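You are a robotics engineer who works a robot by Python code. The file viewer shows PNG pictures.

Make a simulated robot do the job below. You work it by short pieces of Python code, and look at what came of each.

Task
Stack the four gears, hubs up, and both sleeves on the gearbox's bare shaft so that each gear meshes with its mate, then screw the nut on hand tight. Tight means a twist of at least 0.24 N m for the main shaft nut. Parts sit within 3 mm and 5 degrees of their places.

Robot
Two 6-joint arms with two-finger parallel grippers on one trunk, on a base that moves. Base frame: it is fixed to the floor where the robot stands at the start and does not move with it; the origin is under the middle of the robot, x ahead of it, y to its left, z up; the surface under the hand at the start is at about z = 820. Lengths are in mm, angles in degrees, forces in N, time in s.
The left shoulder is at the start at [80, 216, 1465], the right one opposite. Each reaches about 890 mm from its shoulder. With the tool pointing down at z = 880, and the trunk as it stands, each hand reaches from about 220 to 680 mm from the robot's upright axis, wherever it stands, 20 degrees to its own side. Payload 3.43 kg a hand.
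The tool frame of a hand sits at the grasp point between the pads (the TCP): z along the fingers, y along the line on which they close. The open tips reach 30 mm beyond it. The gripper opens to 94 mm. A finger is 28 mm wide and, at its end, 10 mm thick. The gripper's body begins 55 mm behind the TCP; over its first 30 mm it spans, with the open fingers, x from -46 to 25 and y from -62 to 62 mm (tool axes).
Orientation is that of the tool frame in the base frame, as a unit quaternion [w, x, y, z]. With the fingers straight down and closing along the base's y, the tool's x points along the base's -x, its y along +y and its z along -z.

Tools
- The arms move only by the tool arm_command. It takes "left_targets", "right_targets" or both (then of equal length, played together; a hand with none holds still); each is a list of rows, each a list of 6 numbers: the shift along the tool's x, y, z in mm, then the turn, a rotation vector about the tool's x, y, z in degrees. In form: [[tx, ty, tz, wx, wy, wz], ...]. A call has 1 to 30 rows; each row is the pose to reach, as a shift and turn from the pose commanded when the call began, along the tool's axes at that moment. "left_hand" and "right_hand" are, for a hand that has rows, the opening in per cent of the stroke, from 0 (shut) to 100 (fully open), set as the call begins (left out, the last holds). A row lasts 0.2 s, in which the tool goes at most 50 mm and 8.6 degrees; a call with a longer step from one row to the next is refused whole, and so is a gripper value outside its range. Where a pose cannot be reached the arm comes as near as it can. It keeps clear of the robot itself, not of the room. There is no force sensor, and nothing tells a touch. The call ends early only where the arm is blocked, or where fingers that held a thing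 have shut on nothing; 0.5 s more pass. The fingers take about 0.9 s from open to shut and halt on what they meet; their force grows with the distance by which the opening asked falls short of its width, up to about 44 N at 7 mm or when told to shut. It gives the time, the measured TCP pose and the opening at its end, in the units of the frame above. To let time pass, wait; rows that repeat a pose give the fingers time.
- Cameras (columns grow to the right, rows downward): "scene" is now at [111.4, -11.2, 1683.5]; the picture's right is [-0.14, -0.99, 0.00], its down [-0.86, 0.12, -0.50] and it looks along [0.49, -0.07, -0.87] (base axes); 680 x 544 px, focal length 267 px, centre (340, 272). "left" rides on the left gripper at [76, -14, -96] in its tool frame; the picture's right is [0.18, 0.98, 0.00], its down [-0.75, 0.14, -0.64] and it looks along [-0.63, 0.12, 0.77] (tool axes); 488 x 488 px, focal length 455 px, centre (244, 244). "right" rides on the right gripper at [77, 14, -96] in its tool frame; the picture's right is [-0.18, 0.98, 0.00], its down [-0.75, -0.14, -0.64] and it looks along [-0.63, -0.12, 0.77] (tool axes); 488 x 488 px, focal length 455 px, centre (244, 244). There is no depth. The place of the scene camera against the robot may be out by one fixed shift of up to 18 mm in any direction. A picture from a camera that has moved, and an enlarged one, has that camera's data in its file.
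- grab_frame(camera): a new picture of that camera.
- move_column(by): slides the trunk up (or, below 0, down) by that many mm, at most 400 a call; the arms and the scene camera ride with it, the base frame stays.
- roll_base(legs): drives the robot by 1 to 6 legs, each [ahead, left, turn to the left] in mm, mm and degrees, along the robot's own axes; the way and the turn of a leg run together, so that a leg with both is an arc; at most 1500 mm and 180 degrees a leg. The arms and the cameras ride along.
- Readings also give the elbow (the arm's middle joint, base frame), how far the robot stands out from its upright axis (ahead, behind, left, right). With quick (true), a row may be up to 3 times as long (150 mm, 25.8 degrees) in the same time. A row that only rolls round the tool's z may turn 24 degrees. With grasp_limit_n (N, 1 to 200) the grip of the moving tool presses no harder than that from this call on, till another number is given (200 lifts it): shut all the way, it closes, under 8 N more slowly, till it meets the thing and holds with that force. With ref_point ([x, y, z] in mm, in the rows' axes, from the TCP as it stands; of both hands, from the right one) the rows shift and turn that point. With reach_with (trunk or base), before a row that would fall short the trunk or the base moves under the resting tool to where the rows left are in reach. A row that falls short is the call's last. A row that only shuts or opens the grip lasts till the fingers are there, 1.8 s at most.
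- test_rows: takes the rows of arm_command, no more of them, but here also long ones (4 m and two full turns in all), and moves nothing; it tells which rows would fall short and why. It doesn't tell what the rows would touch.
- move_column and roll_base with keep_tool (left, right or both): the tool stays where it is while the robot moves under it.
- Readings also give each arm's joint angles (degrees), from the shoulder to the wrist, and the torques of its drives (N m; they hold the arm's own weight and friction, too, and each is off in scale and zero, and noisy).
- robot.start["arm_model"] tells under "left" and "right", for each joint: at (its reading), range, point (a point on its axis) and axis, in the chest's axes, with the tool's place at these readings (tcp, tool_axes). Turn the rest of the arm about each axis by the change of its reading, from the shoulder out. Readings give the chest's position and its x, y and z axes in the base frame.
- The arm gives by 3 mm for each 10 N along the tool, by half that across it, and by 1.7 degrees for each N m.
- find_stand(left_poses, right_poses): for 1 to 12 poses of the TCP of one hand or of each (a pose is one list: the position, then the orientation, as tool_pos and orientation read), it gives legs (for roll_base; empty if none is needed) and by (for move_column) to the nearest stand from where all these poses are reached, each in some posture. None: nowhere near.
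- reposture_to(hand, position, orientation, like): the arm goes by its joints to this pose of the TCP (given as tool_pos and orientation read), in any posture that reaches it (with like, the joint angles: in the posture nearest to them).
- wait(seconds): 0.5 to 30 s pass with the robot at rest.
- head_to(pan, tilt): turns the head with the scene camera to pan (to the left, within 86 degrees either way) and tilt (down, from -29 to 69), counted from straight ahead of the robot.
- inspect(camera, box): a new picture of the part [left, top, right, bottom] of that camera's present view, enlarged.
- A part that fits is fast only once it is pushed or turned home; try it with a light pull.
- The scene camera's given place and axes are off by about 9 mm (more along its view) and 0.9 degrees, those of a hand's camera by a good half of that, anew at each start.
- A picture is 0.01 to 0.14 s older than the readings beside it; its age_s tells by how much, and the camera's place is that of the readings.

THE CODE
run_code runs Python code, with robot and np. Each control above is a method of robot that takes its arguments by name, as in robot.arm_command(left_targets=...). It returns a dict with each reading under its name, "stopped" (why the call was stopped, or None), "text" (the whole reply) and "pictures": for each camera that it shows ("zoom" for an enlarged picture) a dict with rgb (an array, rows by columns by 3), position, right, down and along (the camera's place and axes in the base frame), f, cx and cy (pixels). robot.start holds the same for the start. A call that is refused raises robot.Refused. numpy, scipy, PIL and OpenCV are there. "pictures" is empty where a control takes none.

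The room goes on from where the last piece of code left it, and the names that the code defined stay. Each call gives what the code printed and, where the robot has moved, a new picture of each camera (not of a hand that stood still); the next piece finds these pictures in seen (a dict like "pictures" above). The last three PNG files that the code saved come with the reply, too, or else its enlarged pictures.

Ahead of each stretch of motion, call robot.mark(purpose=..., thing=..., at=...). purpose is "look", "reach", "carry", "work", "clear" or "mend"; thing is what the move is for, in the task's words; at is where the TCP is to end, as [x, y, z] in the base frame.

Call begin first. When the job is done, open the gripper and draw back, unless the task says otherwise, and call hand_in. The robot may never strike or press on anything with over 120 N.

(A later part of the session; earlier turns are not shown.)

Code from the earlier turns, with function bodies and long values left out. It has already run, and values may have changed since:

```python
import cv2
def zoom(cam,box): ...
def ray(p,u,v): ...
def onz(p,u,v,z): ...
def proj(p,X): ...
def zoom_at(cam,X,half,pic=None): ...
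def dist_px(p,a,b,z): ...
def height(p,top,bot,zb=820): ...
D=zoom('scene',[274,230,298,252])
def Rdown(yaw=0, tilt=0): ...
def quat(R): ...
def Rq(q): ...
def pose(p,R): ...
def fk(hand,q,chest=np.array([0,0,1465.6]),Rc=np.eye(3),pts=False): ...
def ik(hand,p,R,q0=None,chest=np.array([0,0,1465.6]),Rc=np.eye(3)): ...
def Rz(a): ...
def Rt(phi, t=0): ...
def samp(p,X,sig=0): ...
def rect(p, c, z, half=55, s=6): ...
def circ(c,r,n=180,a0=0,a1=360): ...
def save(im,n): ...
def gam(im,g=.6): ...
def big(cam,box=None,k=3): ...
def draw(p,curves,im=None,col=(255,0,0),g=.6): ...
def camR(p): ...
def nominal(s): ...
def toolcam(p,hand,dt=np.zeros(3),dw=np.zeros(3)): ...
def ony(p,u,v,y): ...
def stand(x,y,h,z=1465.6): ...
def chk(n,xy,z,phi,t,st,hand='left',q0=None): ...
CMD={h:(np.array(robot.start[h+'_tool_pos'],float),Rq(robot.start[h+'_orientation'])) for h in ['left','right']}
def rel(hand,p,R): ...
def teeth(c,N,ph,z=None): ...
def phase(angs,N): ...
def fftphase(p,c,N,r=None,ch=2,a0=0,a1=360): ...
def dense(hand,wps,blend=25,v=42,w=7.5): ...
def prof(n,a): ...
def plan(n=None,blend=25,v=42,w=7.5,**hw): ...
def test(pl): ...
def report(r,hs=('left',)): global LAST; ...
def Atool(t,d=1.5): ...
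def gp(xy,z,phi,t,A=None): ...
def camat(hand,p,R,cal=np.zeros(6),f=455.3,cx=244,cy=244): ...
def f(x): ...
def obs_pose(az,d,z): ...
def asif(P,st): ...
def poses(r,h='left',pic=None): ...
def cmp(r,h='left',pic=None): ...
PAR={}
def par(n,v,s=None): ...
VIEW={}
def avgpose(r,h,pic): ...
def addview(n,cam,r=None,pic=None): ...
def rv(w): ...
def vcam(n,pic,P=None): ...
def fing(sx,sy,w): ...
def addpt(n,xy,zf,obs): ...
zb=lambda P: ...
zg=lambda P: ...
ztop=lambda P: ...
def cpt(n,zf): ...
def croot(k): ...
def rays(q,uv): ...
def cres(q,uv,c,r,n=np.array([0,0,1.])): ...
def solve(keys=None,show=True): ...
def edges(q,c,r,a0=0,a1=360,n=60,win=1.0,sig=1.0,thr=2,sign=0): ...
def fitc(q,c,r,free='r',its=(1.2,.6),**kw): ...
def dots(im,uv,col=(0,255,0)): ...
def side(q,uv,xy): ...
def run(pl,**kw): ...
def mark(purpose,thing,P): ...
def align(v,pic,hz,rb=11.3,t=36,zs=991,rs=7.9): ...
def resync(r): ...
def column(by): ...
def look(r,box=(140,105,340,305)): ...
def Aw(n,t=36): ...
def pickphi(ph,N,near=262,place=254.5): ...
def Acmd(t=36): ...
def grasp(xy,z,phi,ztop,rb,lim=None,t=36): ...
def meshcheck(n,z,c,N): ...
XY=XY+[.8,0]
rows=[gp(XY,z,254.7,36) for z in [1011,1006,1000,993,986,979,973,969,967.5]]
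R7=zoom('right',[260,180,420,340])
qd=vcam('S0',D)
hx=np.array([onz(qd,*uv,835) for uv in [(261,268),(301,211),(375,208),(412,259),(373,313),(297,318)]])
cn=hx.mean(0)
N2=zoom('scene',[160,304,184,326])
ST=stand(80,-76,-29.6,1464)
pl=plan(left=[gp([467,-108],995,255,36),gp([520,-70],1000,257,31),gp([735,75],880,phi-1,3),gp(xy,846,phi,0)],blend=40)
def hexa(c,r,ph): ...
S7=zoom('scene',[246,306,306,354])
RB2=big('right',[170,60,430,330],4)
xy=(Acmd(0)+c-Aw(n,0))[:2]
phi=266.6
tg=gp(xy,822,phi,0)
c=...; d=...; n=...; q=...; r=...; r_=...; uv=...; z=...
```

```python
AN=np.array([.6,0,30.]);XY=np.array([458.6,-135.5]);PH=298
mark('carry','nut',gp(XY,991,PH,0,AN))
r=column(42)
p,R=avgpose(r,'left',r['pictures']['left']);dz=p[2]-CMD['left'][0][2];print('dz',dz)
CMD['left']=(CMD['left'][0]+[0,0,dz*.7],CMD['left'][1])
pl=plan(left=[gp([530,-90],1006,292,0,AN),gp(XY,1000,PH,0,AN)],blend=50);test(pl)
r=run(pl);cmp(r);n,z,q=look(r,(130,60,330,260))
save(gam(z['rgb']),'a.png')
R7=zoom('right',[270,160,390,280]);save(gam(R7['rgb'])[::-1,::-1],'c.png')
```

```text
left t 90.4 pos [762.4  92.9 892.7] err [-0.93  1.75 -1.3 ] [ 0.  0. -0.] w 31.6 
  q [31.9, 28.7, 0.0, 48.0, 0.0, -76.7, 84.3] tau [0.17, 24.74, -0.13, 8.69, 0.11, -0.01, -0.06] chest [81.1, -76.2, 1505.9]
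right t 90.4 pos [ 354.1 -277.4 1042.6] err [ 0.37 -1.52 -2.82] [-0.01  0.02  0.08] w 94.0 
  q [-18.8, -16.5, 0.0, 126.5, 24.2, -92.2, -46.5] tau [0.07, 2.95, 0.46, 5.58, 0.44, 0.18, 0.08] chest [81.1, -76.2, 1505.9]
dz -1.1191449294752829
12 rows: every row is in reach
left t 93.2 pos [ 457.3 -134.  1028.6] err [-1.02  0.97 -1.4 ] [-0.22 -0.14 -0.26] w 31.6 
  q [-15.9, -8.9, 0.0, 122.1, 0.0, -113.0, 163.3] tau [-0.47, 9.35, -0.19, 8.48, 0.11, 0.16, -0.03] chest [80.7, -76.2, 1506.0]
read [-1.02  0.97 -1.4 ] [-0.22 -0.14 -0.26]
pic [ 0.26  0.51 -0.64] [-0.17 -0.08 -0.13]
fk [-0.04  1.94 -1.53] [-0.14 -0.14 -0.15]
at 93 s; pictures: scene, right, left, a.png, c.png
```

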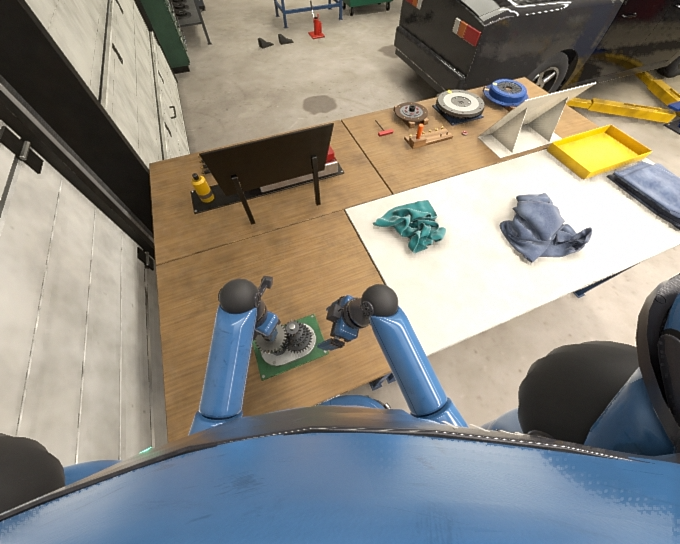

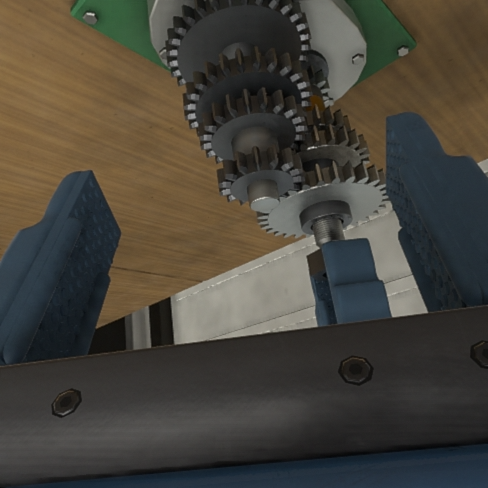

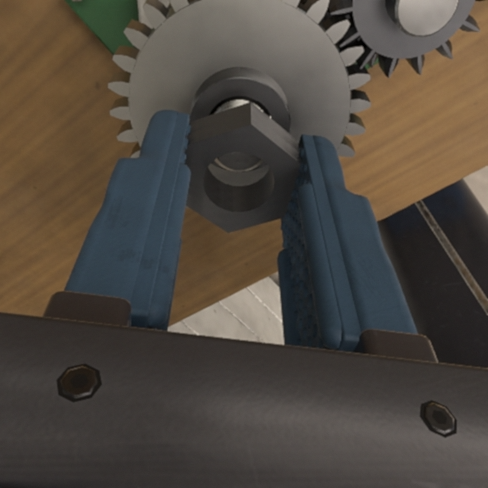

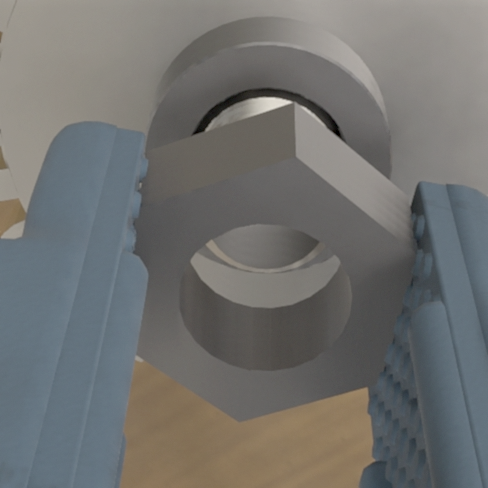

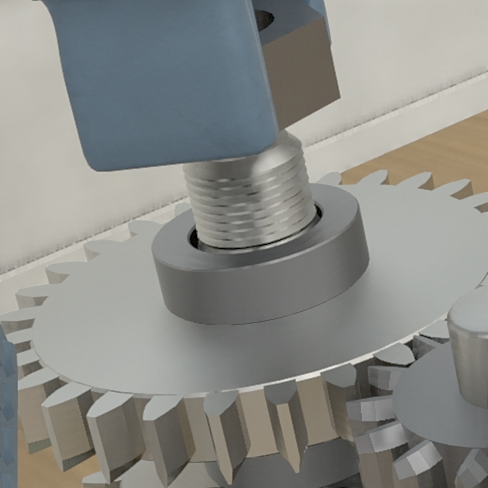

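```python
p,R=VIEW[n][1:];An=p+R@AN
cn,_,uv=fitc(q,An+[0,0,11.4],10.06,free='z',its=(1,.5));print('A',An,'nut',cn)
cs_,_,uv2=fitc(q,[458.6,-135.3,991],8.0,free='xy',its=(1.2,.5),a0=75,a1=160);print('shaft',cs_,len(uv2))
ch,_,uv3=fitc(q,[458.6,-135.3,976.5],17.35,free='z',its=(1.5,.7),a0=210,a1=385);print('hub',ch,len(uv3))
save(dots(dots(dots(draw(q,[circ([*cn[:2],991],8),circ([*cn[:2],988],10)],g=1),uv),uv2),uv3),'a.png')
addview('R3','right',r,R7);qr=vcam('R3',R7)
fl=lambda uv:(488-uv[0],488-uv[1])
for uv in [(184,175),(303,150),(197,238),(315,210),(340,98),(326,15),(92,170),(275,140)]: print(uv,side(qr,fl(uv),PAR['ms']))
```

```text
A [ 458.27 -134.86  998.98] nut [ 458.34 -135.02 1010.53]
shaft [ 458.73 -135.56  991.  ] 52
hub [ 458.15 -135.13  976.03] 41
(184, 175) [  9.68 988.09]
(303, 150) [ -9.97 988.03]
(197, 238) [  9.94 976.8 ]
(315, 210) [ -9.91 977.16]
(340, 98) [-17.56 995.79]
(326, 15) [ -17.92 1010.08]
(92, 170) [ 23.56 992.74]
(275, 140) [ -5.84 990.67]
at 93 s; pictures: a.png
```

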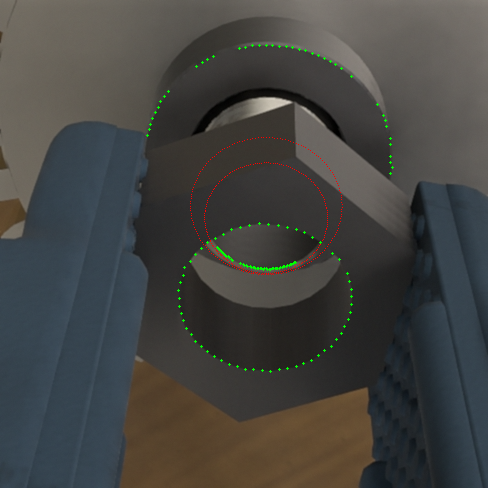

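```python
XY=XY+[.3,-.4]
r=run({'left':[gp(XY,z_,PH,0,AN) for z_ in [998,995,992,990,989]]});cmp(r)
def nutstate(r,sv='a.png',hz=11.4):
    n,z,q=look(r,(130,80,330,280));p,R=VIEW[n][1:];An=p+R@np.array([0,0,30.]);ph=np.degrees(np.arctan2(R[1,0],R[0,0]))
    cn,_,uv=fitc(q,An+[0,0,hz],10.06,free='z',its=(1.5,.8,.5),a0=ph-110,a1=ph+110)
    cs_,_,uv2=fitc(q,[*cn[:2],991],8.0,free='xy',its=(1.2,.5),a0=ph+115,a1=ph+245)
    o=q['position'];u=np.r_[R[:2,0],0];k=((cn-o)@u)/((cs_-o)@u);zs=o[2]+(991-o[2])*k
    print('tips',An,'nut',cn,'in tool',R.T@(cn-An),len(uv),'shaft',cs_,len(uv2),'nut top above shaft end',round(cn[2]-zs,2))
    save(dots(dots(gam(z['rgb'],.8),uv),uv2,(255,0,0)),sv);return n,z,q,cn
n,z,q,cn=nutstate(r)
R7=zoom('right',[270,160,390,280]);save(gam(R7['rgb'])[::-1,::-1],'c.png')
```

```text
left t 94.6 pos [ 457.3 -133.4 1018.2] err [-1.32  1.97 -0.8 ] [-0.22 -0.14 -0.36] w 31.6 
  q [-16.0, -9.3, 0.0, 120.4, 0.0, -111.0, 163.3] tau [0.47, 8.61, -0.22, 8.53, 0.21, 0.19, -0.08] chest [80.6, -75.9, 1506.0]
read [-1.32  1.97 -0.8 ] [-0.22 -0.14 -0.36]
pic [ 0.48  0.79 -0.41] [-0.13 -0.08 -0.15]
fk [-0.58  2.03 -1.62] [-0.08 -0.08 -0.25]
tips [ 458.26 -134.08  988.4 ] nut [ 458.61 -134.76  999.98] in tool [  0.8   -0.   -11.58] 57 shaft [ 458.66 -134.3   991.  ] 60 nut top above shaft end 8.33
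at 95 s; pictures: scene, left, a.png, c.png
```

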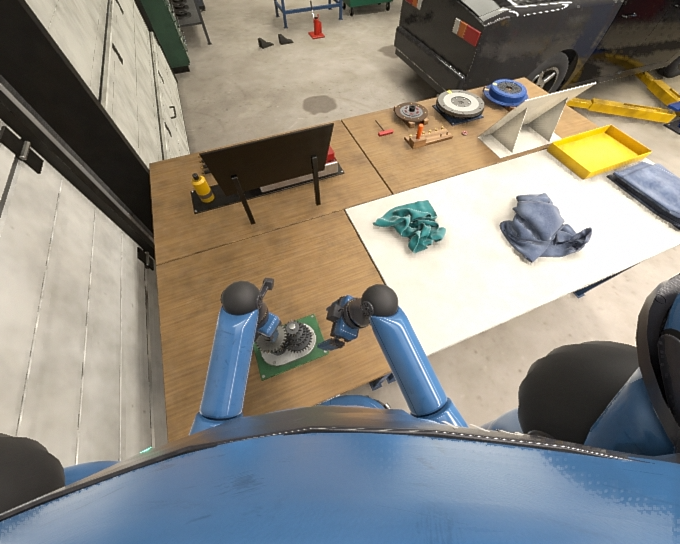

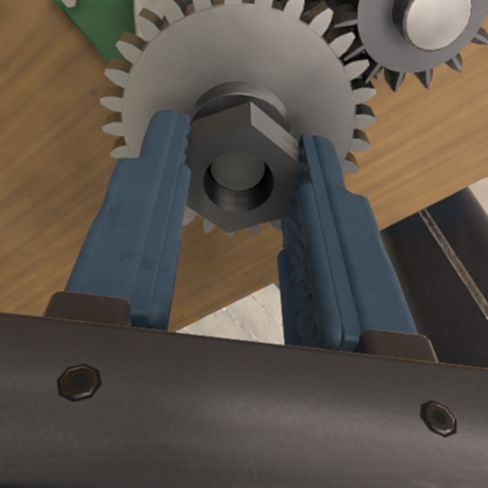

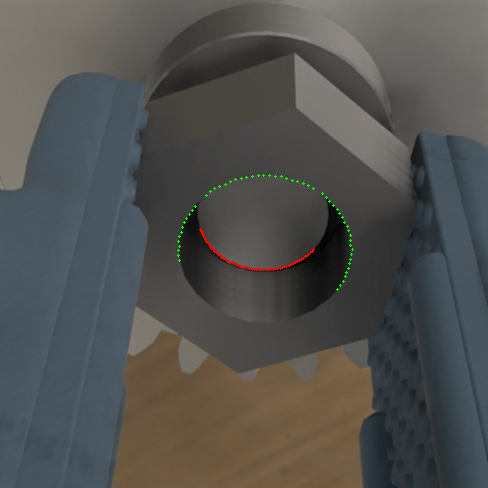

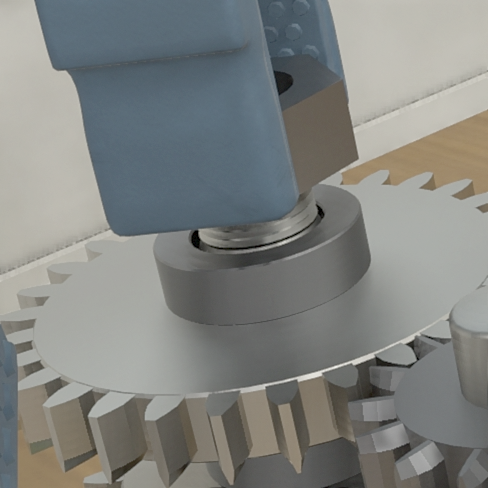

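```python
ZC=989
for i in range(3):
    ZC-=2
    r=run({'left':[gp(XY,ZC,PH,0,AN)]})
    if r['left_joint torques'][3]<7.4: break
cmp(r);print(ZC)
n,z,q,cn=nutstate(r)
R7=zoom('right',[270,160,390,280]);save(gam(R7['rgb'])[::-1,::-1],'c.png')
```

```text
left t 94.9 pos [ 458.1 -134.1 1017.5] err [-0.52  1.27  0.5 ] [-0.16 -0.04 -0.36] w 31.6 
  q [-15.9, -9.3, 0.0, 120.2, 0.0, -110.7, 163.2] tau [0.22, 8.1, -0.21, 8.76, 0.19, 0.26, -0.05] chest [81.2, -75.7, 1506.7]
left t 95.3 pos [ 458.4 -133.4 1015.6] err [-0.22  1.97  0.6 ] [ 0.   0.  -0.1] w 31.6 
  q [-15.9, -9.4, 0.0, 119.8, 0.0, -110.5, 163.2] tau [-0.65, 9.47, -0.29, 8.08, 0.05, 0.37, -0.04] chest [81.1, -75.5, 1506.7]
left t 95.7 pos [ 458.4 -133.4 1015.6] err [-0.22  1.97  2.6 ] [ 0.   0.  -0.1] w 31.6 
  q [-16.0, -9.3, 0.0, 119.7, 0.0, -110.5, 163.3] tau [-1.01, 8.82, -0.22, 6.52, 0.34, 1.1, -0.01] chest [79.5, -75.8, 1506.6]
read [-0.22  1.97  2.6 ] [ 0.   0.  -0.1]
pic [0.49 0.32 2.15] [ 0.03  0.01 -0.21]
fk [-1.36  1.84  1.35] [ 0.04  0.04 -0.23]
983
tips [ 458.75 -134.21  985.37] nut [ 459.11 -134.87  996.82] in tool [  0.74  -0.01 -11.45] 55 shaft [ 458.88 -134.54  991.  ] 60 nut top above shaft end 5.16
at 96 s; pictures: scene, left, a.png, c.png
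```

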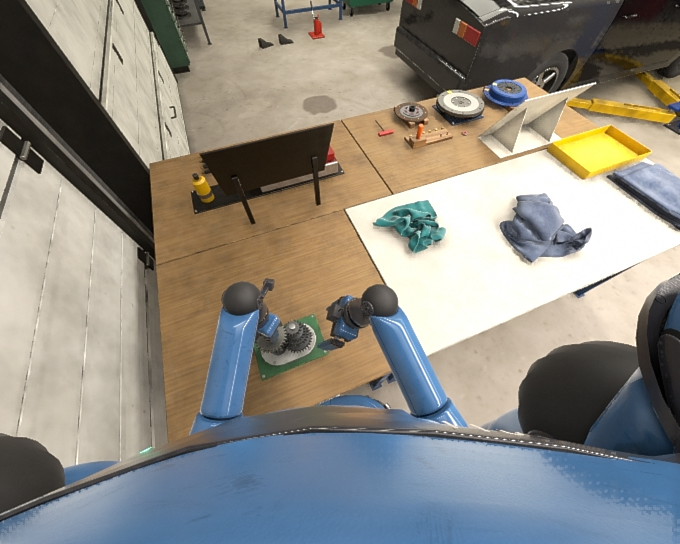

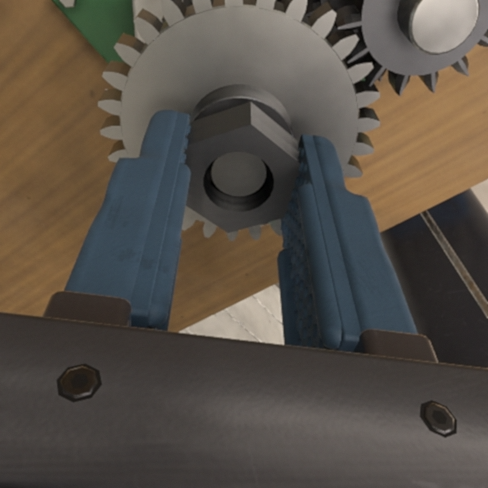

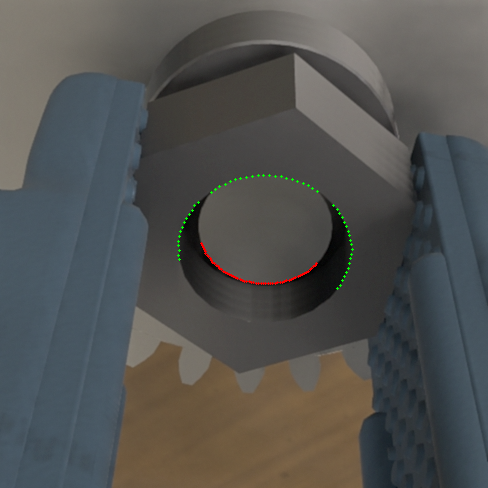

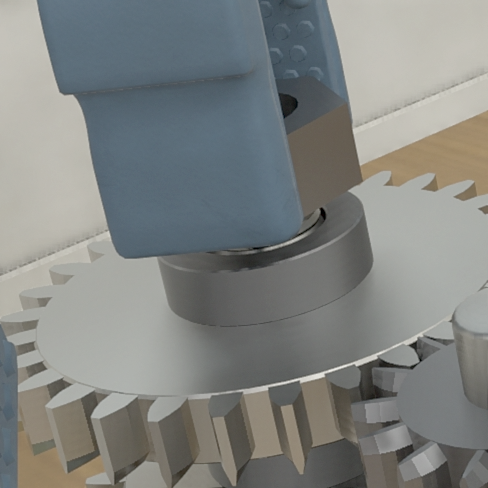

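```python
def turn(deg,dz=0,step=23,A=None,xy=None,**kw):
    # clockwise from above for deg>0
    global PH,ZC,XY,AN
    n=int(np.ceil(abs(deg)/step+(1 if abs(deg)>step else 0)));c=prof(n,1) if n>1 else np.array([1.])
    A=AN if A is None else A; xy=XY if xy is None else np.array(xy)
    P=[gp(XY+(xy-XY)*s,ZC+dz*s,PH-deg*s,0,AN+(A-AN)*s) for s in c]
    rows=[rel('left',*p)[:3]+[0,0,float(deg*s)] for p,s in zip(P,c)]
    t=robot.test_rows(left_targets=rows)['text']
    if 'every row is in reach' not in t: raise RuntimeError(t)
    r=robot.arm_command(left_targets=rows,**kw)
    PH-=deg;ZC+=dz;XY=xy;AN=A;CMD['left']=P[-1];r['cmd']=dict(CMD);report(r)
    r['pictures']={'left':robot.grab_frame(camera='left')['pictures']['left']};return r
mark('work','nut',gp(XY,978,PH,0,AN))
r=turn(135,-.4,xy=XY+[0,.4]);n,z,q,cn=nutstate(r,'b.png')
if abs(r['left_joint torques'][6]+.06)<.2 and not r['stopped']:
    r=turn(195,-.8);n,z,q,cn=nutstate(r)
R7=zoom('right',[270,160,390,280]);save(gam(R7['rgb'])[::-1,::-1],'c.png')
```

```text
left t 97.5 pos [ 460.2 -136.8 1013.5] err [ 0.73 -1.12  0.9 ] [-0.02 -0.11  0.09] w 31.6 
  q [-15.9, -8.9, 0.0, 119.4, 0.0, -110.3, 28.5] tau [-1.41, 5.65, -0.2, 6.54, 0.63, -0.14, -0.07] chest [79.4, -76.0, 1507.3]
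tips [ 459.78 -136.19  983.84] nut [ 459.09 -135.98  995.19] in tool [  0.7   -0.   -11.35] 44 shaft [ 458.78 -135.95  991.  ] 60 nut top above shaft end 4.69
left t 99.9 pos [ 457.1 -133.3 1013.3] err [-1.29  1.88  1.5 ] [0.  0.  0.2] w 31.6 
  q [-16.1, -9.2, 0.0, 119.4, 0.0, -110.3, -166.2] tau [0.18, 8.36, -0.15, 6.76, 0.29, 0.45, -0.1] chest [79.4, -75.8, 1508.4]
tips [ 458.28 -133.62  984.04] nut [ 458.95 -134.04  995.61] in tool [  0.78   0.   -11.56] 49 shaft [ 458.53 -133.82  991.  ] 60 nut top above shaft end 3.84
at 100 s; pictures: scene, left, b.png, a.png, c.png
```

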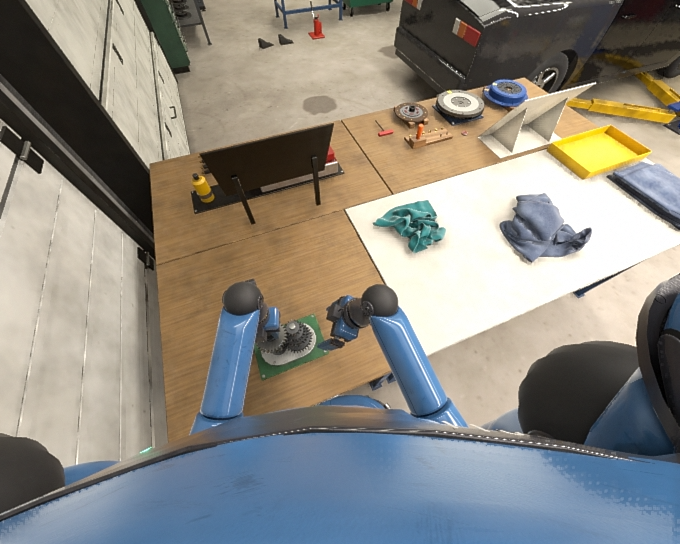

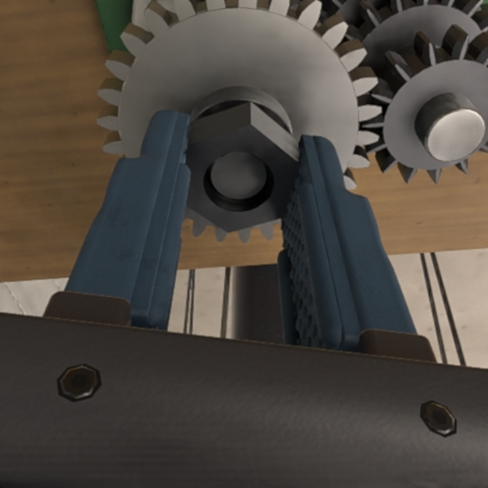

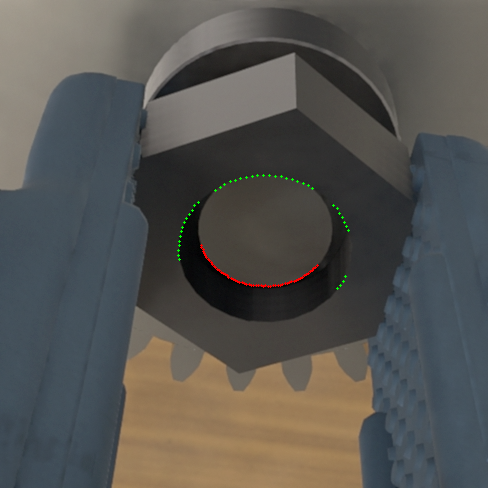

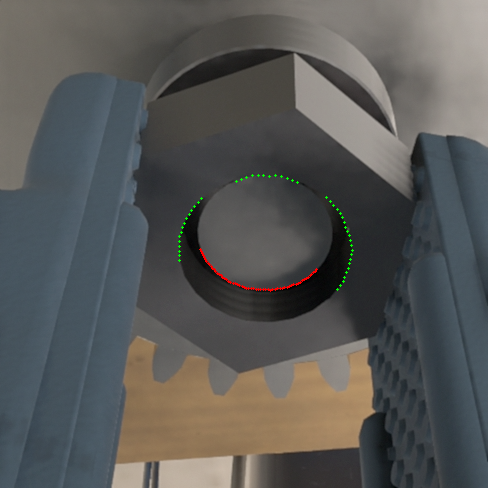

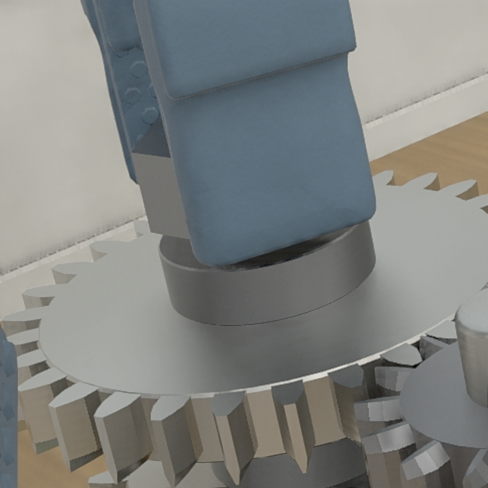

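```python
TOT=330
def rewind(deg,dz=0,xy=None):
    turn(0.0001,0,left_hand=50) if False else run({'left':[CMD['left']]},left_hand=50)
    return turn(-deg,dz,A=np.array([0,0,30.]),xy=xy)
r=rewind(300,2.0,xy=[459.2,-135.9]);n,z,q,cn=nutstate(r,'b.png')
save(draw(q,[hexa(cn,18.45,PH)]),'b.png')
if np.linalg.norm((cn-Aw(n,0))[:2])<2:
    r=run({'left':[CMD['left']]},left_hand=0)
    if 31<r['left_width']<32.5:
        r=turn(300,-1.25);TOT+=300;n,z,q,cn=nutstate(r)
```

```text
left t 100.9 pos [ 457.9 -134.5 1010.7] err [-0.49  0.68 -1.1 ] [0.03 0.11 0.2 ] w 47.6 
  q [-16.1, -9.4, 0.0, 119.1, 0.0, -109.8, -166.2] tau [-0.11, 7.81, -0.2, 8.83, 0.07, 0.15, -0.05] chest [79.7, -76.5, 1506.3]
left t 104.2 pos [ 458.8 -133.9 1011.6] err [-0.4  2.  -2.2] [ 0.32 -0.01  0.06] w 47.6 
  q [-16.0, -9.2, 0.0, 119.3, -0.2, -110.3, 133.7] tau [0.13, 9.09, -0.18, 8.44, 0.12, 0.1, -0.07] chest [80.1, -76.8, 1506.4]
tips [ 459.7  -134.69  982.43] nut [ 459.78 -134.42  994.35] in tool [ -0.33  -0.06 -11.92] 50 shaft [ 459.83 -134.79  991.  ] 60 nut top above shaft end 3.94
left t 106.1 pos [ 458.4 -134.1 1011.9] err [-0.8  1.8 -1.9] [ 0.32 -0.01  0.22] w 31.3 
  q [-16.1, -9.1, 0.0, 119.1, -0.2, -110.3, 133.8] tau [0.02, 10.12, -0.22, 9.48, 0.08, 0.22, -0.07] chest [80.2, -76.6, 1506.3]
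left t 109.5 pos [ 458.1 -134.6 1009.9] err [-1.1   1.3  -2.65] [ 0.03  0.11 -0.27] w 31.3 
  q [-16.0, -9.2, 0.0, 119.0, 0.0, -109.9, -166.6] tau [0.67, 13.76, -0.26, 10.8, -0.01, 0.56, -0.08] chest [79.9, -76.4, 1506.3]
tips [ 458.99 -134.58  980.12] nut [ 458.79 -134.45  992.88] in tool [ -0.27   0.   -12.76] 45 shaft [ 459.27 -134.65  991.  ] 60 nut top above shaft end 2.69
at 109 s; pictures: scene, b.png, a.png
```

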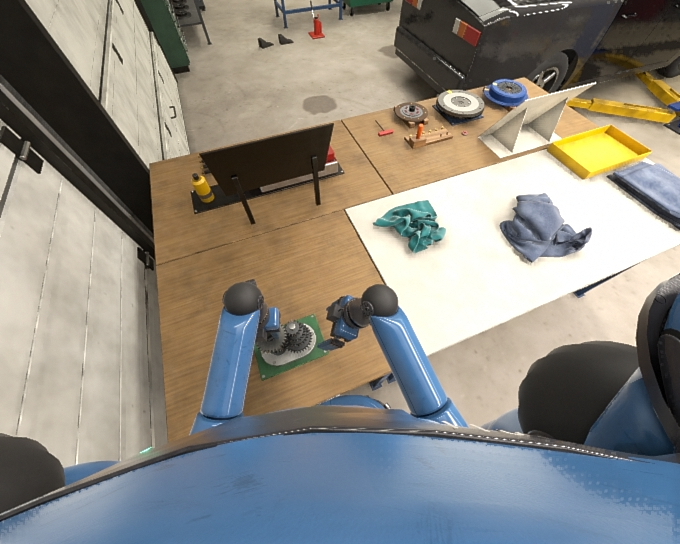

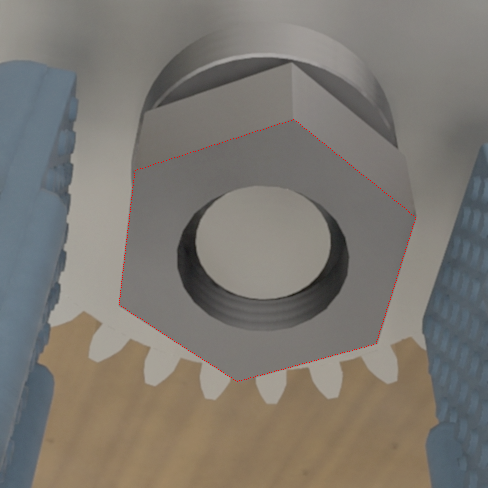

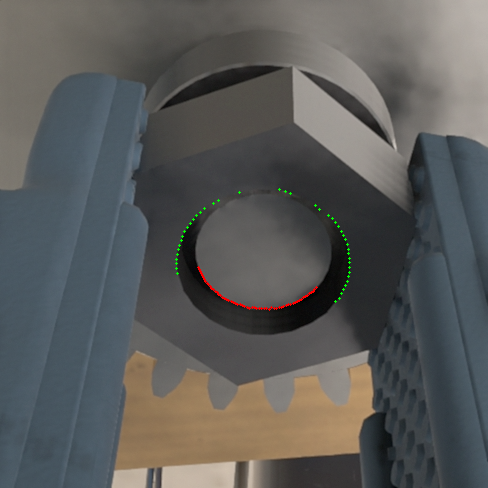

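```python
def regrip(deg,dz,hz=10):
    r=rewind(deg,dz);n,z,q,cn=nutstate(r,'b.png',hz)
    save(draw(q,[hexa(cn,18.45,PH)]),'b.png')
    assert np.linalg.norm((cn-Aw(n,0))[:2])<2 and not r['stopped']
    r=run({'left':[CMD['left']]},left_hand=0)
    assert 30.8<r['left_width']<32.5
    return n,z,q,cn
regrip(300,2.2)
r=turn(300,-1.5);TOT+=300;n,z,q,cn=nutstate(r,hz=10)
assert abs(r['left_joint torques'][6]+.07)<.12
regrip(300,0.2)
r=turn(300,-1.5);TOT+=300;n,z,q,cn=nutstate(r,hz=10)
R7=zoom('right',[290,175,370,255]);save(gam(R7['rgb'])[::-1,::-1],'c.png')
```

```text
left t 110.8 pos [ 458.1 -134.5 1010.2] err [-1.1   1.4  -2.35] [ 0.03  0.11 -0.27] w 47.5 
  q [-16.0, -9.3, 0.0, 119.1, 0.0, -110.0, -166.6] tau [-0.12, 8.13, -0.16, 8.55, 0.07, 0.16, -0.03] chest [80.1, -76.8, 1506.4]
left t 114.8 pos [ 458.  -135.2 1013.1] err [-1.2   0.7  -1.65] [ 0.16 -0.16 -0.11] w 47.5 
  q [-16.0, -9.1, 0.0, 119.4, -0.2, -110.3, 133.5] tau [0.35, 8.84, -0.22, 8.28, 0.1, 0.03, -0.09] chest [80.0, -76.7, 1506.4]
tips [ 458.84 -134.83  983.53] nut [ 458.52 -133.55  993.21] in tool [-1.3   0.34 -9.68] 32 shaft [ 458.59 -134.37  991.  ] 60 nut top above shaft end 3.52
left t 116.3 pos [ 458.  -135.2 1013.3] err [-1.2   0.7  -1.45] [ 0.08 -0.08 -0.11] w 31.4 
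  q [-16.1, -9.1, 0.0, 119.3, -0.2, -110.3, 133.6] tau [0.61, 10.64, -0.19, 9.19, 0.05, 0.15, -0.07] chest [80.2, -76.7, 1506.3]
left t 119.7 pos [ 457.7 -135.  1011.4] err [-1.5   0.9  -1.85] [ 0.11 -0.03 -0.16] w 31.4 
  q [-16.0, -9.1, 0.0, 119.0, 0.0, -110.1, -166.6] tau [0.15, 12.27, -0.17, 9.83, -0.03, 0.5, -0.08] chest [79.5, -76.3, 1506.4]
tips [ 458.49 -135.33  982.09] nut [ 457.92 -135.    992.65] in tool [ -0.68   0.   -10.56] 51 shaft [ 457.73 -134.91  991.  ] 60 nut top above shaft end 1.33
left t 121.0 pos [ 457.8 -135.  1011.8] err [-1.4   0.9  -1.45] [ 0.11 -0.03 -0.16] w 47.5 
  q [-16.0, -9.2, 0.0, 119.2, 0.0, -110.1, -166.7] tau [-0.21, 8.16, -0.12, 8.84, 0.08, 0.15, -0.03] chest [80.1, -76.8, 1506.4]
left t 124.4 pos [ 457.1 -135.2 1013. ] err [-2.1   0.7  -0.45] [ 0.24 -0.09  0.22] w 47.5 
  q [-16.3, -9.1, 0.0, 119.3, -0.2, -110.4, 134.1] tau [-0.14, 8.85, -0.21, 8.8, 0.1, 0.05, -0.09] chest [80.1, -76.8, 1506.4]
tips [ 457.83 -135.69  982.36] nut [ 456.7  -127.22  979.66] in tool [-8.42  1.39  2.74] 47 shaft [ 456.88 -125.83  991.  ] 19 nut top above shaft end -13.27
Traceback (most recent call last):
  File "code59", line 12, in <module>
    regrip(300,0.2)
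    ~~~~~~^^^^^^^^^
  File "code59", line 5, in regrip
    assert np.linalg.norm((cn-Aw(n,0))[:2])<2 and not r['stopped']
           ^^^^^^^^^^^^^^^^^^^^^^^^^^^^^^^^^^^^^^^^^^^^^^^^^^^^^^^
AssertionError
at 124 s; pictures: scene, left, a.png, b.png
```

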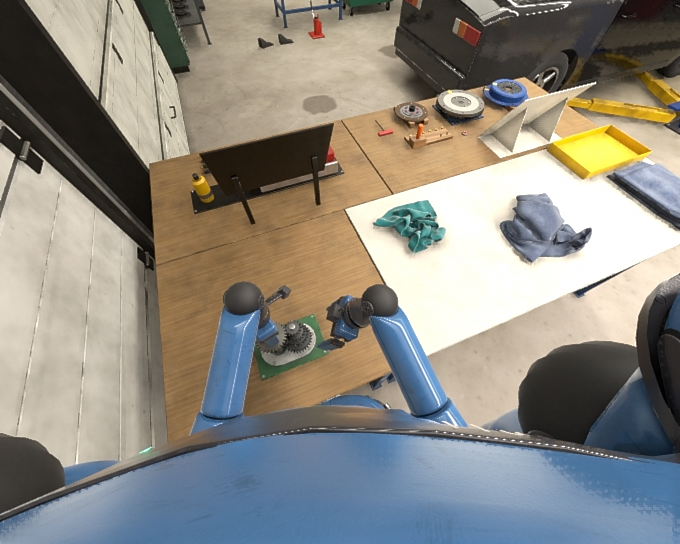

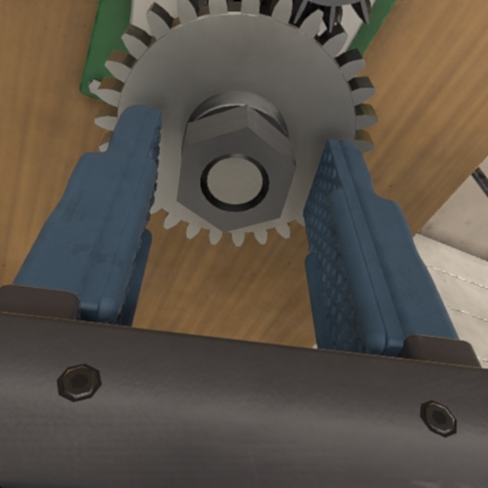

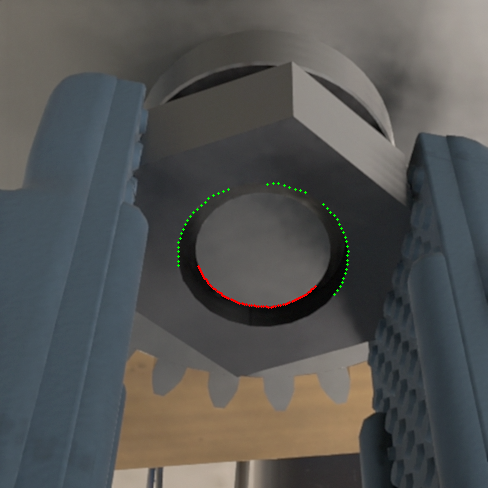

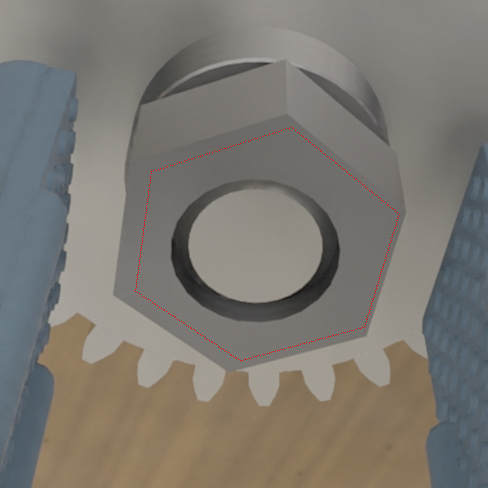

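```python
R7=zoom('right',[290,175,370,255]);save(gam(R7['rgb'])[::-1,::-1],'b.png')
def nutstate(r,sv='a.png',hz=10):
    n,z,q=look(r,(130,80,330,280));p,R=VIEW[n][1:];An=p+R@np.array([0,0,30.]);ph=np.degrees(np.arctan2(R[1,0],R[0,0]))
    cs_,_,uv2=fitc(q,[458.7,-135,991],8.0,free='xy',its=(1.5,.8,.5),a0=ph+80,a1=ph+280,sign=-1)
    print('tips',An,'shaft',cs_,len(uv2),'in tool',R.T@(cs_-An))
    cn=cs_+[0,0,5.2-TOT/240]
    save(dots(draw(q,[hexa(cn,18.45,ph)],g=.8),uv2),sv);return n,z,q,cn
r=run({'left':[CMD['left']]},left_hand=0)
assert 30.8<r['left_width']<32.5
r=turn(300,-1.7,xy=XY+[.3,0]);TOT+=300;n,z,q,cn=nutstate(r);print(TOT)
R7=zoom('right',[290,175,370,255]);save(gam(R7['rgb'])[::-1,::-1],'c.png')
```

```text
left t 125.9 pos [ 458.9 -134.8 1012. ] err [-0.3   1.1  -1.45] [ 0.24 -0.09 -0.11] w 31.4 
  q [-16.2, -9.2, 0.0, 119.2, -0.3, -110.2, 133.6] tau [-0.35, 7.07, -0.2, 7.72, 0.14, -0.48, -0.04] chest [79.5, -75.8, 1506.4]
left t 129.8 pos [ 459.5 -134.8 1012.4] err [0.   1.1  0.65] [ 0.11 -0.03 -0.05] w 31.4 
  q [-16.0, -9.1, 0.0, 118.9, 0.0, -109.9, -166.6] tau [0.65, 10.78, -0.21, 8.39, 0.11, 0.6, -0.06] chest [78.6, -75.4, 1506.9]
tips [ 460.02 -134.94  981.25] shaft [ 459.07 -134.35  991.  ] 60 in tool [-1.12 -0.   -9.75]
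1230
at 130 s; pictures: scene, left, b.png, a.png, c.png
```

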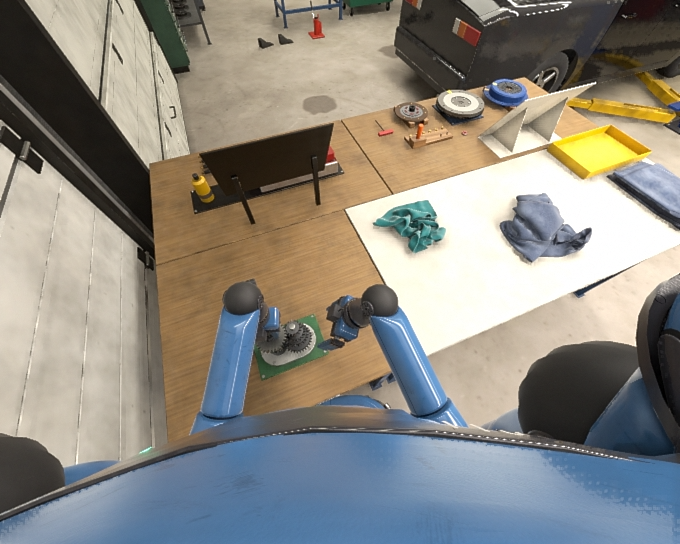

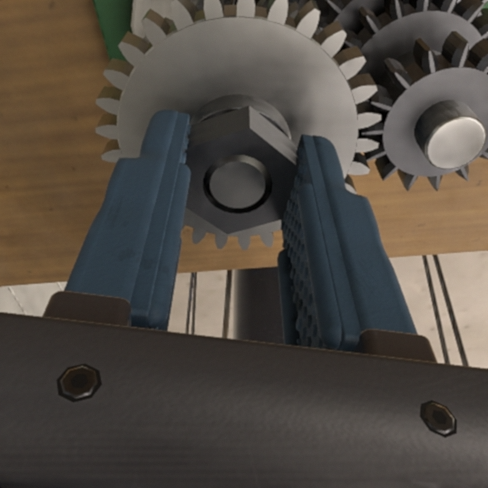

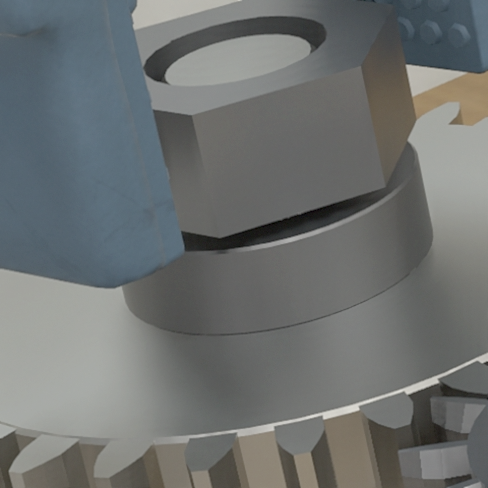

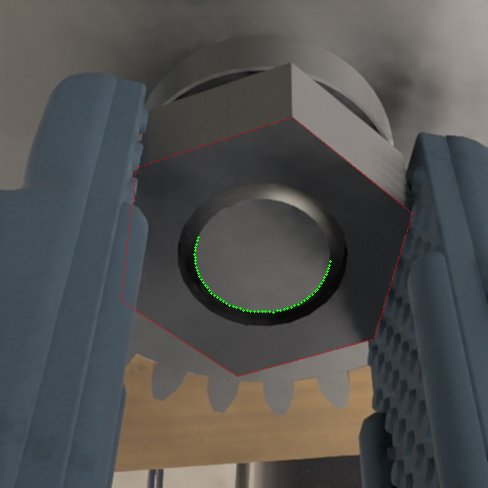

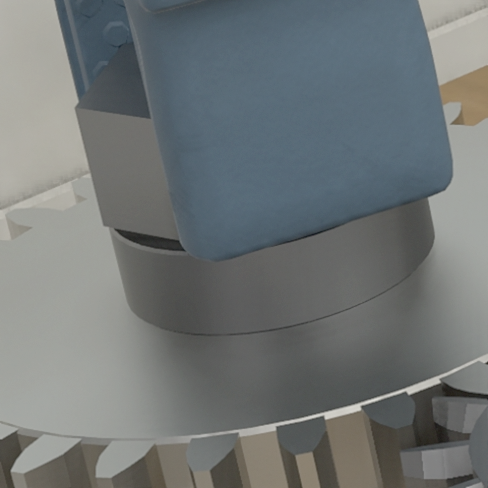

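```python
r=rewind(300,0.3);n,z,q,cn=nutstate(r)
R8=zoom('right',[290,175,370,255]);addview('R4','right',r,R8);qr=vcam('R4',R8)
ct,_,uv=fitc(qr,[458.7,-135,991],8.0,free='z',its=(3,1.5,.7));print(ct,len(uv))
im=cv2.resize(gam(R8['rgb'])[::-1,::-1],None,fx=2,fy=2,interpolation=cv2.INTER_CUBIC);save(im,'c.png')
```

```text
left t 130.6 pos [ 459.9 -136.5 1011. ] err [ 0.4  -0.6  -0.75] [ 0.11 -0.03 -0.05] w 47.5 
  q [-16.0, -9.0, 0.0, 118.8, 0.0, -109.9, -166.6] tau [0.04, 8.83, -0.21, 8.57, 0.08, 0.06, -0.05] chest [80.6, -77.1, 1506.4]
left t 134.0 pos [ 459.2 -134.7 1010.4] err [-0.3   1.2  -1.65] [0.24 0.08 0.22] w 47.5 
  q [-16.0, -9.1, 0.0, 118.8, -0.2, -110.0, 133.8] tau [-0.02, 8.47, -0.18, 8.32, 0.12, 0.18, -0.06] chest [80.3, -76.9, 1506.5]
tips [ 459.47 -135.35  981.1 ] shaft [ 458.7  -134.16  991.  ] 60 in tool [-1.22  0.82 -9.89]
[ 457.86 -134.93  992.24] 59
at 134 s; pictures: scene, left, a.png, c.png
```

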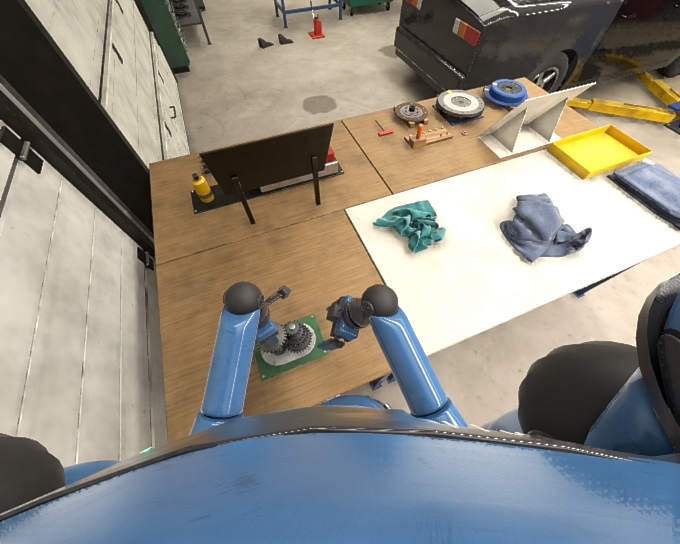

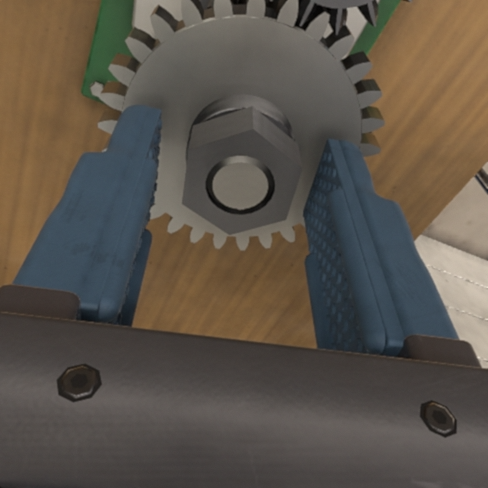

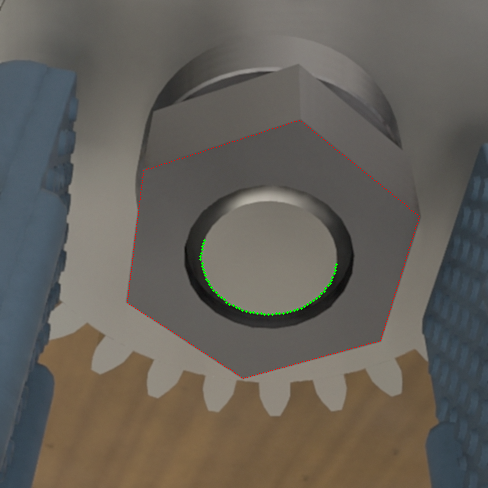

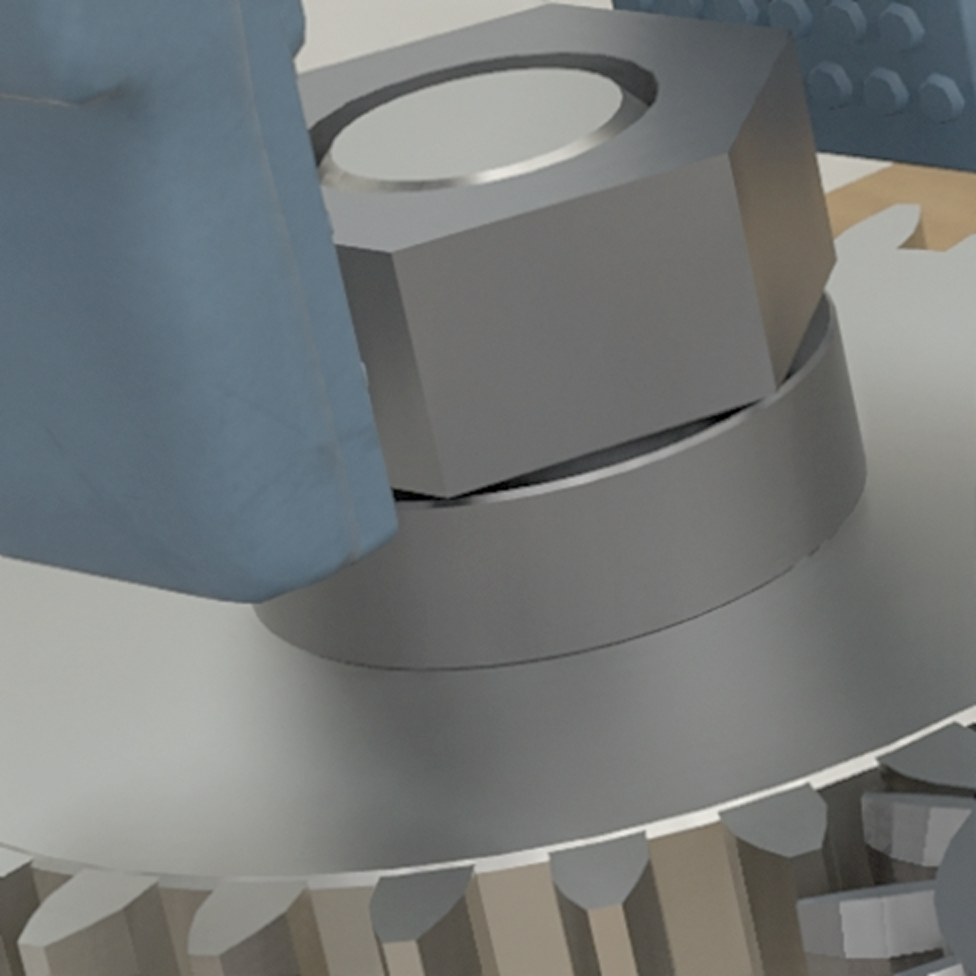

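```python
XY=XY+[-.3,.4]
r=run({'left':[gp(XY,ZC,PH,0,AN)]},left_hand=0,grasp_limit_n=20)
assert 30.8<r['left_width']<32.5
def t7(r): return r['left_joint torques'][6]+.065
for d in [66]+[12]*16:
    r=turn(d,-d/240);TOT+=d
    if abs(t7(r))>.12 or r['stopped'] or r['left_width']>32.2: break
print(TOT,PH,t7(r));n,z,q,cn=nutstate(r)
R7=zoom('right',[290,175,370,255]);save(gam(R7['rgb'])[::-1,::-1],'c.png')
```

```text
left t 135.9 pos [ 459.4 -135.3 1010.5] err [ 0.2   0.2  -1.55] [ 0.    0.   -0.11] w 31.6 
  q [-16.0, -9.3, 0.0, 119.1, -0.1, -109.8, 133.5] tau [0.27, 10.33, -0.2, 9.24, 0.02, -0.11, -0.06] chest [80.3, -76.9, 1506.4]
left t 137.1 pos [ 459.6 -135.4 1010.2] err [ 0.4   0.1  -1.58] [-0.09 -0.13  0.15] w 31.6 
  q [-16.0, -9.3, 0.0, 119.1, 0.0, -109.6, 67.6] tau [0.48, 10.63, -0.19, 9.26, 0.22, -0.05, -0.1] chest [80.3, -76.9, 1506.5]
left t 137.7 pos [ 459.7 -135.5 1010.1] err [ 0.5   0.   -1.63] [ 0.02 -0.23  0.1 ] w 31.6 
  q [-15.9, -9.4, 0.0, 119.1, 0.0, -109.6, 55.6] tau [-0.03, 10.01, -0.25, 9.73, -0.05, 0.2, -0.08] chest [80.3, -76.9, 1506.5]
left t 138.3 pos [ 459.7 -135.5 1010.1] err [ 0.5   0.   -1.58] [-0.   -0.11  0.05] w 31.6 
  q [-15.8, -9.3, 0.0, 119.1, 0.1, -109.6, 43.5] tau [1.38, 10.51, -0.14, 9.29, -0.25, -0.02, -0.07] chest [79.1, -76.8, 1507.6]
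left t 138.9 pos [ 459.7 -135.5 1010. ] err [ 0.5   0.   -1.63] [-0.14 -0.21 -0.25] w 31.6 
  q [-15.8, -9.3, 0.0, 119.0, 0.1, -109.6, 31.2] tau [1.05, 9.96, -0.15, 9.73, -0.35, 0.06, -0.09] chest [79.1, -76.8, 1507.6]
left t 139.6 pos [ 459.7 -135.6 1010. ] err [ 0.5  -0.1  -1.58] [-0.14 -0.09 -0.13] w 31.6 
  q [-15.8, -9.3, 0.0, 119.0, 0.1, -109.6, 19.3] tau [1.36, 9.92, -0.17, 9.42, -0.31, 0.14, -0.1] chest [79.2, -76.6, 1507.6]
left t 140.1 pos [ 457.8 -135.3 1012.5] err [-1.4   0.2   0.97] [-0.15 -0.07 -0.17] w 31.6 
  q [-15.9, -9.3, 0.0, 119.0, 0.1, -109.6, 7.4] tau [0.2, 10.49, -0.17, 9.2, -0.31, -0.01, -0.08] chest [79.7, -76.5, 1507.0]
left t 140.6 pos [ 457.7 -135.3 1012.5] err [-1.5   0.2   1.02] [-0.1   0.05  0.2 ] w 31.6 
  q [-15.9, -9.3, 0.0, 119.0, 0.0, -109.7, -4.3] tau [1.02, 10.25, -0.28, 10.76, -0.84, 0.14, -0.09] chest [78.3, -76.9, 1506.7]
left t 141.3 pos [ 457.7 -135.3 1012.5] err [-1.5   0.2   1.07] [ 0.    0.   -0.01] w 31.6 
  q [-15.8, -9.3, 0.0, 119.0, 0.1, -109.6, -16.5] tau [1.75, 10.52, -0.21, 10.63, -0.49, 0.17, -0.1] chest [78.0, -77.1, 1506.7]
left t 141.9 pos [ 457.6 -135.4 1012.4] err [-1.6   0.1   1.02] [-0.09  0.07 -0.06] w 31.6 
  q [-15.9, -9.3, 0.0, 119.0, 0.1, -109.6, -28.6] tau [0.93, 11.04, -0.25, 10.41, -0.81, 0.03, -0.08] chest [78.0, -77.1, 1506.7]
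left t 142.4 pos [ 457.6 -135.4 1012.4] err [-1.6   0.1   1.07] [0.08 0.08 0.3 ] w 31.6 
  q [-15.9, -9.3, 0.0, 119.0, 0.1, -109.6, -40.4] tau [1.5, 10.88, -0.25, 10.36, -0.54, 0.09, -0.09] chest [78.0, -77.1, 1506.8]
left t 143.0 pos [ 457.6 -135.4 1012.3] err [-1.6   0.1   1.02] [ 0.    0.   -0.19] w 31.6 
  q [-15.9, -9.2, 0.0, 118.9, 0.1, -109.7, -52.6] tau [1.53, 12.52, -0.24, 10.77, -0.6, 0.33, -0.08] chest [77.5, -77.0, 1506.9]
left t 143.7 pos [ 457.5 -135.4 1012.3] err [-1.7   0.1   1.07] [-0.07  0.09  0.37] w 31.6 
  q [-15.9, -9.3, 0.0, 118.9, 0.1, -109.7, -64.1] tau [1.63, 10.76, -0.15, 10.56, -0.51, 0.12, -0.17] chest [78.0, -77.4, 1506.9]
left t 144.3 pos [ 457.5 -135.3 1012.2] err [-1.7   0.2   1.02] [-0.06  0.1   0.67] w 31.6 
  q [-15.8, -9.3, 0.0, 118.9, 0.2, -109.7, -76.0] tau [1.4, 11.2, -0.24, 10.44, -0.57, 0.07, -0.24] chest [78.0, -77.4, 1506.9]
1440 58 -0.175
tips [ 458.54 -135.81  980.85] shaft [ 457.99 -136.83  991.  ] 60 in tool [ -1.17   0.05 -10.15]
at 144 s; pictures: scene, left, a.png, c.png
```

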